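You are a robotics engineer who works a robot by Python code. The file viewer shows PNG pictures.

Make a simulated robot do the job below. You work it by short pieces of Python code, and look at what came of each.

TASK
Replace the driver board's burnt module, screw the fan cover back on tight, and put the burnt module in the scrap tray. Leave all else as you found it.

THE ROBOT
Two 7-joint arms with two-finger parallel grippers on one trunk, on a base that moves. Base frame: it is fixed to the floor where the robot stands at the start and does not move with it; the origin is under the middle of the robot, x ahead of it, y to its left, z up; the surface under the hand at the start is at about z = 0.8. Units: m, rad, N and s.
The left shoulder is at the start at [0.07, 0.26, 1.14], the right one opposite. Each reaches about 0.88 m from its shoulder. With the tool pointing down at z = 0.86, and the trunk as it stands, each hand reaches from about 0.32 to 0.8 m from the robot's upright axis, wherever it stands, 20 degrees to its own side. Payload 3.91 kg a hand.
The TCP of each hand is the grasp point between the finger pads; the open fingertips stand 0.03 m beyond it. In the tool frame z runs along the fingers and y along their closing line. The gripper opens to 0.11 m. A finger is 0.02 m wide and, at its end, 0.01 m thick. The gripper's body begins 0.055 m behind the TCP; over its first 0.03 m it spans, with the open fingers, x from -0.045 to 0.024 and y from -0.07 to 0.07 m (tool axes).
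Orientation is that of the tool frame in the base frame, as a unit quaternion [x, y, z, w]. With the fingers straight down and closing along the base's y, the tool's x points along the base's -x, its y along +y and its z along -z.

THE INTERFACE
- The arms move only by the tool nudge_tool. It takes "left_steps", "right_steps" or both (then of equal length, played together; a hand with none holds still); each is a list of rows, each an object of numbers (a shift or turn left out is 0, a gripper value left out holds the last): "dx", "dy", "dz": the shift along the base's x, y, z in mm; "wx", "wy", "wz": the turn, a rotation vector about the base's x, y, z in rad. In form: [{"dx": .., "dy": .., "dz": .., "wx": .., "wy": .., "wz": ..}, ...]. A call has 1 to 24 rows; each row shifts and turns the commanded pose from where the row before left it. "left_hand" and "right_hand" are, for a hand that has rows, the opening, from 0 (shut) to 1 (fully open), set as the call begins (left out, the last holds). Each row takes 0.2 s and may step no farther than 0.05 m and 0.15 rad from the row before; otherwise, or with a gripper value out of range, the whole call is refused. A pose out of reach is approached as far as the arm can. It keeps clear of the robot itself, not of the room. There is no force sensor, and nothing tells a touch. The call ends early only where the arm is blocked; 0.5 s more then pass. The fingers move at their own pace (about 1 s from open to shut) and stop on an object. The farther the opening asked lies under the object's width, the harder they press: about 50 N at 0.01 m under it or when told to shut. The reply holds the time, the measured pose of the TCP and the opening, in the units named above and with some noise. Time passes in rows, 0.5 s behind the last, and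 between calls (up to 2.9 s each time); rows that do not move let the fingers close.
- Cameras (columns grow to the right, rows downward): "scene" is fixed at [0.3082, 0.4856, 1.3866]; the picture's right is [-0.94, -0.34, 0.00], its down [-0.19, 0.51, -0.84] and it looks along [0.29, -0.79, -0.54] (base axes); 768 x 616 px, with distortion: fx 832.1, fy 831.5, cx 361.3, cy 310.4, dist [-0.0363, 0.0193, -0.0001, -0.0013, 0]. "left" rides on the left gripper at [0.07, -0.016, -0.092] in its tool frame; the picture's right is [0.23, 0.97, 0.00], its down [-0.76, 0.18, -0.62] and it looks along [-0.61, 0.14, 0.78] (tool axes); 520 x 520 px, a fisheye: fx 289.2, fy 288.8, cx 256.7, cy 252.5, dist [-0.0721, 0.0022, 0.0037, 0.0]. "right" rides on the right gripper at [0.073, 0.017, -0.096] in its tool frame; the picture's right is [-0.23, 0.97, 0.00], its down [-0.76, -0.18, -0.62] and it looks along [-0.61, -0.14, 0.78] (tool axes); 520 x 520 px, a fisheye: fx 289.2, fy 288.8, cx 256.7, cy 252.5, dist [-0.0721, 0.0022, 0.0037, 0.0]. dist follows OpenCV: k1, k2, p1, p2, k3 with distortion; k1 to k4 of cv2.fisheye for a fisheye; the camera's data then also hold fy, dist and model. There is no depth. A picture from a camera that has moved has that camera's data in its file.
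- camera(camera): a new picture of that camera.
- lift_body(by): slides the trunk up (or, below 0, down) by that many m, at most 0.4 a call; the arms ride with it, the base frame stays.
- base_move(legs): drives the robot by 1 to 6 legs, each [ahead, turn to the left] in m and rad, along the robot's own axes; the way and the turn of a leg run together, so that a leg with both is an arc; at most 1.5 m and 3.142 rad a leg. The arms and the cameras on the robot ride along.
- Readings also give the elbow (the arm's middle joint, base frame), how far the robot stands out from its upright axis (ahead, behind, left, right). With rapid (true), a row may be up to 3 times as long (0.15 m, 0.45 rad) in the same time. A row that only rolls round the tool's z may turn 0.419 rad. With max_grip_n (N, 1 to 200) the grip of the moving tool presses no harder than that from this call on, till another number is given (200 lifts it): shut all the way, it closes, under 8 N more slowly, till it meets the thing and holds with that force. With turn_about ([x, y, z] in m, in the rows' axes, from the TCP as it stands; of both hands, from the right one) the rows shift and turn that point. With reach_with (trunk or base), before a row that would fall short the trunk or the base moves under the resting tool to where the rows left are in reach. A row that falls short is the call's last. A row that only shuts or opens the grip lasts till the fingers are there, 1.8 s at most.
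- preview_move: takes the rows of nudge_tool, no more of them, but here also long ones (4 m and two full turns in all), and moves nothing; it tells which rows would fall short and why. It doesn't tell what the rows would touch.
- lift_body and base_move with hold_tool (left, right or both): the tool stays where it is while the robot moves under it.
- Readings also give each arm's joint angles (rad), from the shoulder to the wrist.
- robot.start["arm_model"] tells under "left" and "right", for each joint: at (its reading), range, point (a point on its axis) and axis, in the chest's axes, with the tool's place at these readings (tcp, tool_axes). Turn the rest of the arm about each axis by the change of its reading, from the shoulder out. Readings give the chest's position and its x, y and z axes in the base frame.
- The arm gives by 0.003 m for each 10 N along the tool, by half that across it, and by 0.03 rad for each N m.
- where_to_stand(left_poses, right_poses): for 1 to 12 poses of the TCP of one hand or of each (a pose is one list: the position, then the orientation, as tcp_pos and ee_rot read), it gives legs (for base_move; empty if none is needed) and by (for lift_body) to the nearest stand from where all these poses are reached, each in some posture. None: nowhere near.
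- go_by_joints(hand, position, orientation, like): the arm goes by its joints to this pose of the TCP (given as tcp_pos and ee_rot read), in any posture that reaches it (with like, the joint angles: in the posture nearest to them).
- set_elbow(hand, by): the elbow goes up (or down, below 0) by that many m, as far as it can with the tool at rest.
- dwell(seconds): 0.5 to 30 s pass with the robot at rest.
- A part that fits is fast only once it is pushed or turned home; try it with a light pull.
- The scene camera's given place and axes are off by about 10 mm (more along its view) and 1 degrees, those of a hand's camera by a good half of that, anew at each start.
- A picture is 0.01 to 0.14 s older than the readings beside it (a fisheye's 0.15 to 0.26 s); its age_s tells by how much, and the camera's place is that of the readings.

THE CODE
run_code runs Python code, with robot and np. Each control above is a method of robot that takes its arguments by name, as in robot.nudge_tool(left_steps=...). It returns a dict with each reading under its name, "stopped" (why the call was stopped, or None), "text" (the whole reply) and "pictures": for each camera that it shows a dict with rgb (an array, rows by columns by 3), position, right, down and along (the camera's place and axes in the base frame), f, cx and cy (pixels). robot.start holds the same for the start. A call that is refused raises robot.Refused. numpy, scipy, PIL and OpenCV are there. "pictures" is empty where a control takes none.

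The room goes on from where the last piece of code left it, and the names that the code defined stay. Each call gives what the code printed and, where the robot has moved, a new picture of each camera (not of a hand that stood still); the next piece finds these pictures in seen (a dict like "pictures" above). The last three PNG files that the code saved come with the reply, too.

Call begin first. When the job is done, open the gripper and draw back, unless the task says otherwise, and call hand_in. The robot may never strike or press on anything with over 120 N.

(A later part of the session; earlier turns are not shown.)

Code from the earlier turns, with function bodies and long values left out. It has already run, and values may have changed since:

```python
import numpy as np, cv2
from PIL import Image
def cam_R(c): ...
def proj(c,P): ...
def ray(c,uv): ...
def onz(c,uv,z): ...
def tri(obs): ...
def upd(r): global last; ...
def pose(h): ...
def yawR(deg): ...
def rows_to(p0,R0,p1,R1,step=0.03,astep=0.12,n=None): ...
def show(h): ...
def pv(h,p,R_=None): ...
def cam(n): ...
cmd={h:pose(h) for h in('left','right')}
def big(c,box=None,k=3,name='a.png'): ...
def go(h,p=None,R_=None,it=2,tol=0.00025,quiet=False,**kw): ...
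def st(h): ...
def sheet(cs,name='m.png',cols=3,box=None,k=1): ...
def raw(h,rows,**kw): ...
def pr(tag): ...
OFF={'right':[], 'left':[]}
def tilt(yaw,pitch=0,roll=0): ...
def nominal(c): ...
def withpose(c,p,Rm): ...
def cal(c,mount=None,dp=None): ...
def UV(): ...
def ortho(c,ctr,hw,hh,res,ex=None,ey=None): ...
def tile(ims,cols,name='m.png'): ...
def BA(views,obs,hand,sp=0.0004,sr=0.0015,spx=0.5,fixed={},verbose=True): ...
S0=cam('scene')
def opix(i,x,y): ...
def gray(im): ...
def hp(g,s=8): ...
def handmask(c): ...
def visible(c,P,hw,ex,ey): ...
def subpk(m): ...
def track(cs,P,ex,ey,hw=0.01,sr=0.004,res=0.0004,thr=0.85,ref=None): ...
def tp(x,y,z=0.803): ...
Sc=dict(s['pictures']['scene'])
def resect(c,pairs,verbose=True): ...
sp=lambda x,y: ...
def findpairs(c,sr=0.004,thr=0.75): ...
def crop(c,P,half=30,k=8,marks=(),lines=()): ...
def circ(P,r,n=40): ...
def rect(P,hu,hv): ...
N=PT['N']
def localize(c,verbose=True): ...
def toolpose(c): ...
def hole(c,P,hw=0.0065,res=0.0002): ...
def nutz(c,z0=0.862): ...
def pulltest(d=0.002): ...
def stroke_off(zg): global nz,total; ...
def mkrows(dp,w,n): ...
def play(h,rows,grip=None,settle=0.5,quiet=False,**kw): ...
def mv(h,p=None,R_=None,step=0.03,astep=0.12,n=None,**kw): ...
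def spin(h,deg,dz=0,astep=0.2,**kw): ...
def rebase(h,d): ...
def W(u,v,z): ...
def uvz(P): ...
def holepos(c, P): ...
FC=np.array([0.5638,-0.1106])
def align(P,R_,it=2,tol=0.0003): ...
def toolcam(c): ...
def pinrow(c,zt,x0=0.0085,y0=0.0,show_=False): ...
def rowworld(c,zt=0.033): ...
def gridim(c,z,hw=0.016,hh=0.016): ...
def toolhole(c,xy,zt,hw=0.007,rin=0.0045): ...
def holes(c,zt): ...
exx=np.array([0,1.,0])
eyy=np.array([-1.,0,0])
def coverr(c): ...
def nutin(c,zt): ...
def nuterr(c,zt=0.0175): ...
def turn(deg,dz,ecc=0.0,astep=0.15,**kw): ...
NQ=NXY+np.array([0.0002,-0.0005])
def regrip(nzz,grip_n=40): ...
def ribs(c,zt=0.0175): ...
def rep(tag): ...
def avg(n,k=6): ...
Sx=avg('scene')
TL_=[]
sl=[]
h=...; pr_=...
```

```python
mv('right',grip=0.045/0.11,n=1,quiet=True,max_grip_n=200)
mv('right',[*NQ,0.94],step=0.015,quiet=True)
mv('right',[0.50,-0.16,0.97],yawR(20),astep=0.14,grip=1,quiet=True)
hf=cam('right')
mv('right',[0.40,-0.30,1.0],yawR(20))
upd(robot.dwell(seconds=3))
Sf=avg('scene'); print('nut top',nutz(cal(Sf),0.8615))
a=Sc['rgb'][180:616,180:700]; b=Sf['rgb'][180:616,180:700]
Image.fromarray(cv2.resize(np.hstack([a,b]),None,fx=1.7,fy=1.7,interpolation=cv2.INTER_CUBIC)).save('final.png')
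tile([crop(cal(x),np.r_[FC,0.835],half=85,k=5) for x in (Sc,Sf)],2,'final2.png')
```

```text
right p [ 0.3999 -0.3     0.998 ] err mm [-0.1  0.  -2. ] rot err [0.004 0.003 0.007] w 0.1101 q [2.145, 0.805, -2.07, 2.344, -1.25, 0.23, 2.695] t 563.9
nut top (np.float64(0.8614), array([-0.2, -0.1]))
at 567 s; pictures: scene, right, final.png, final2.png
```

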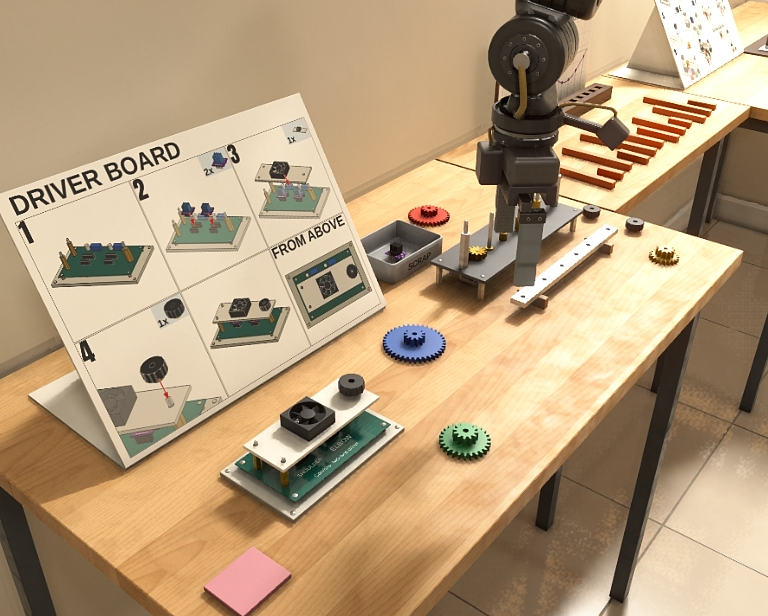

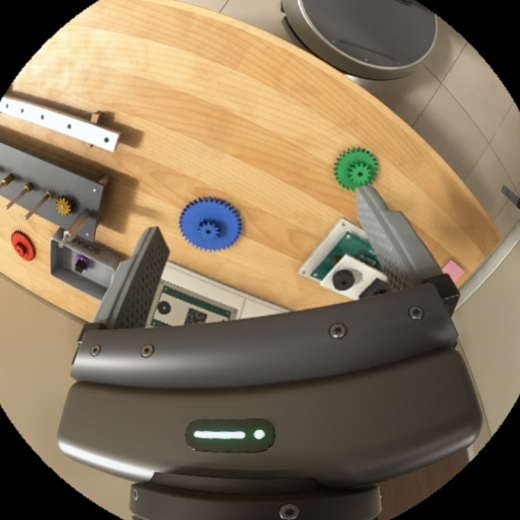

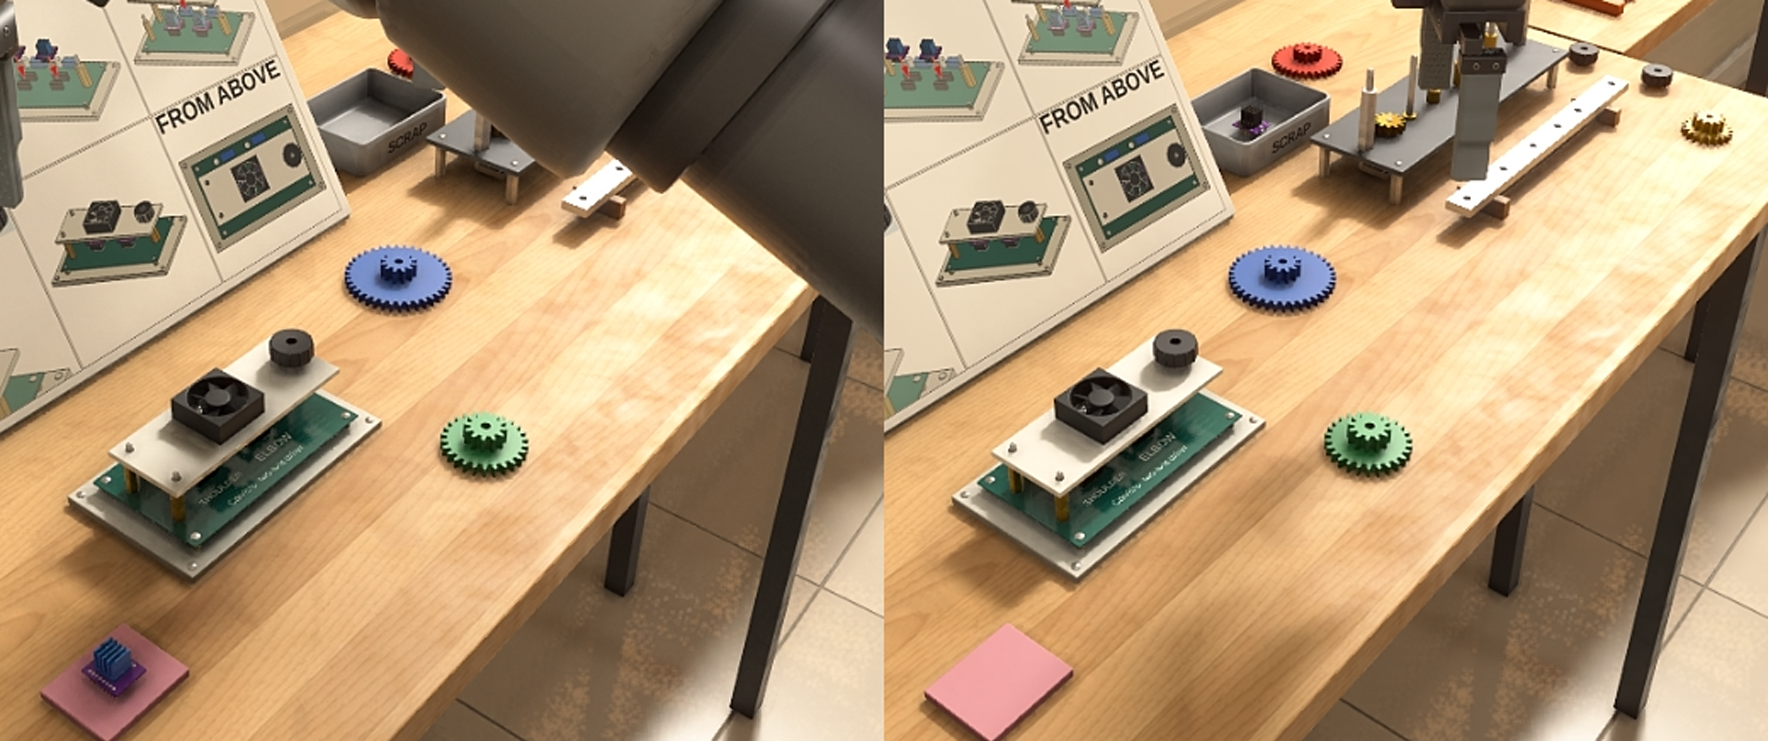

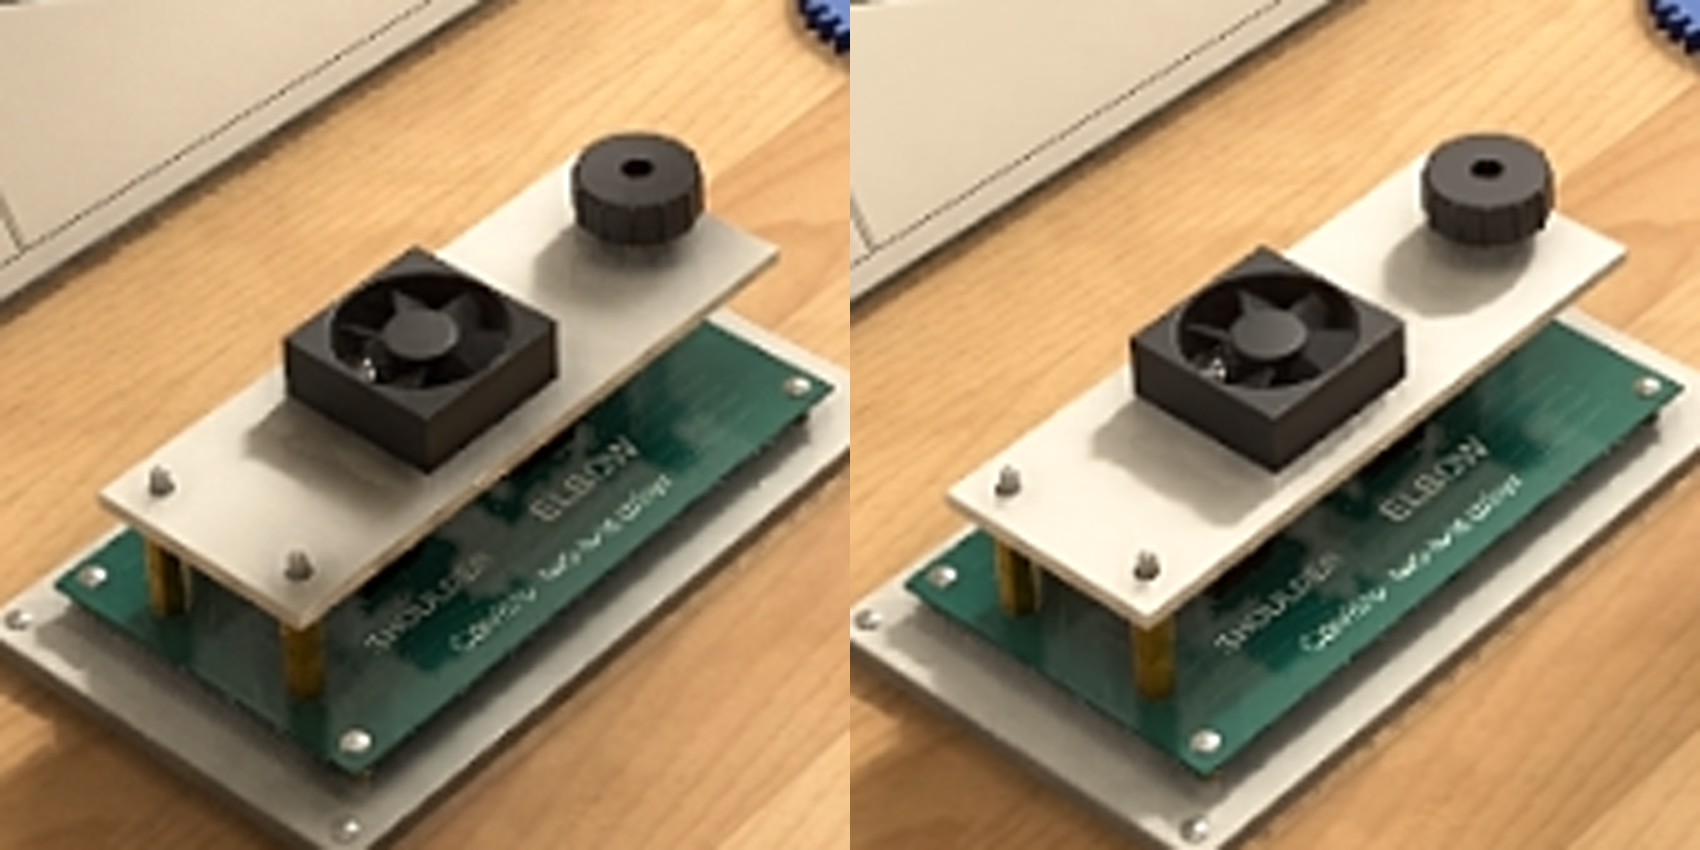

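Request:
hand_in()

```text
Handed in.
```

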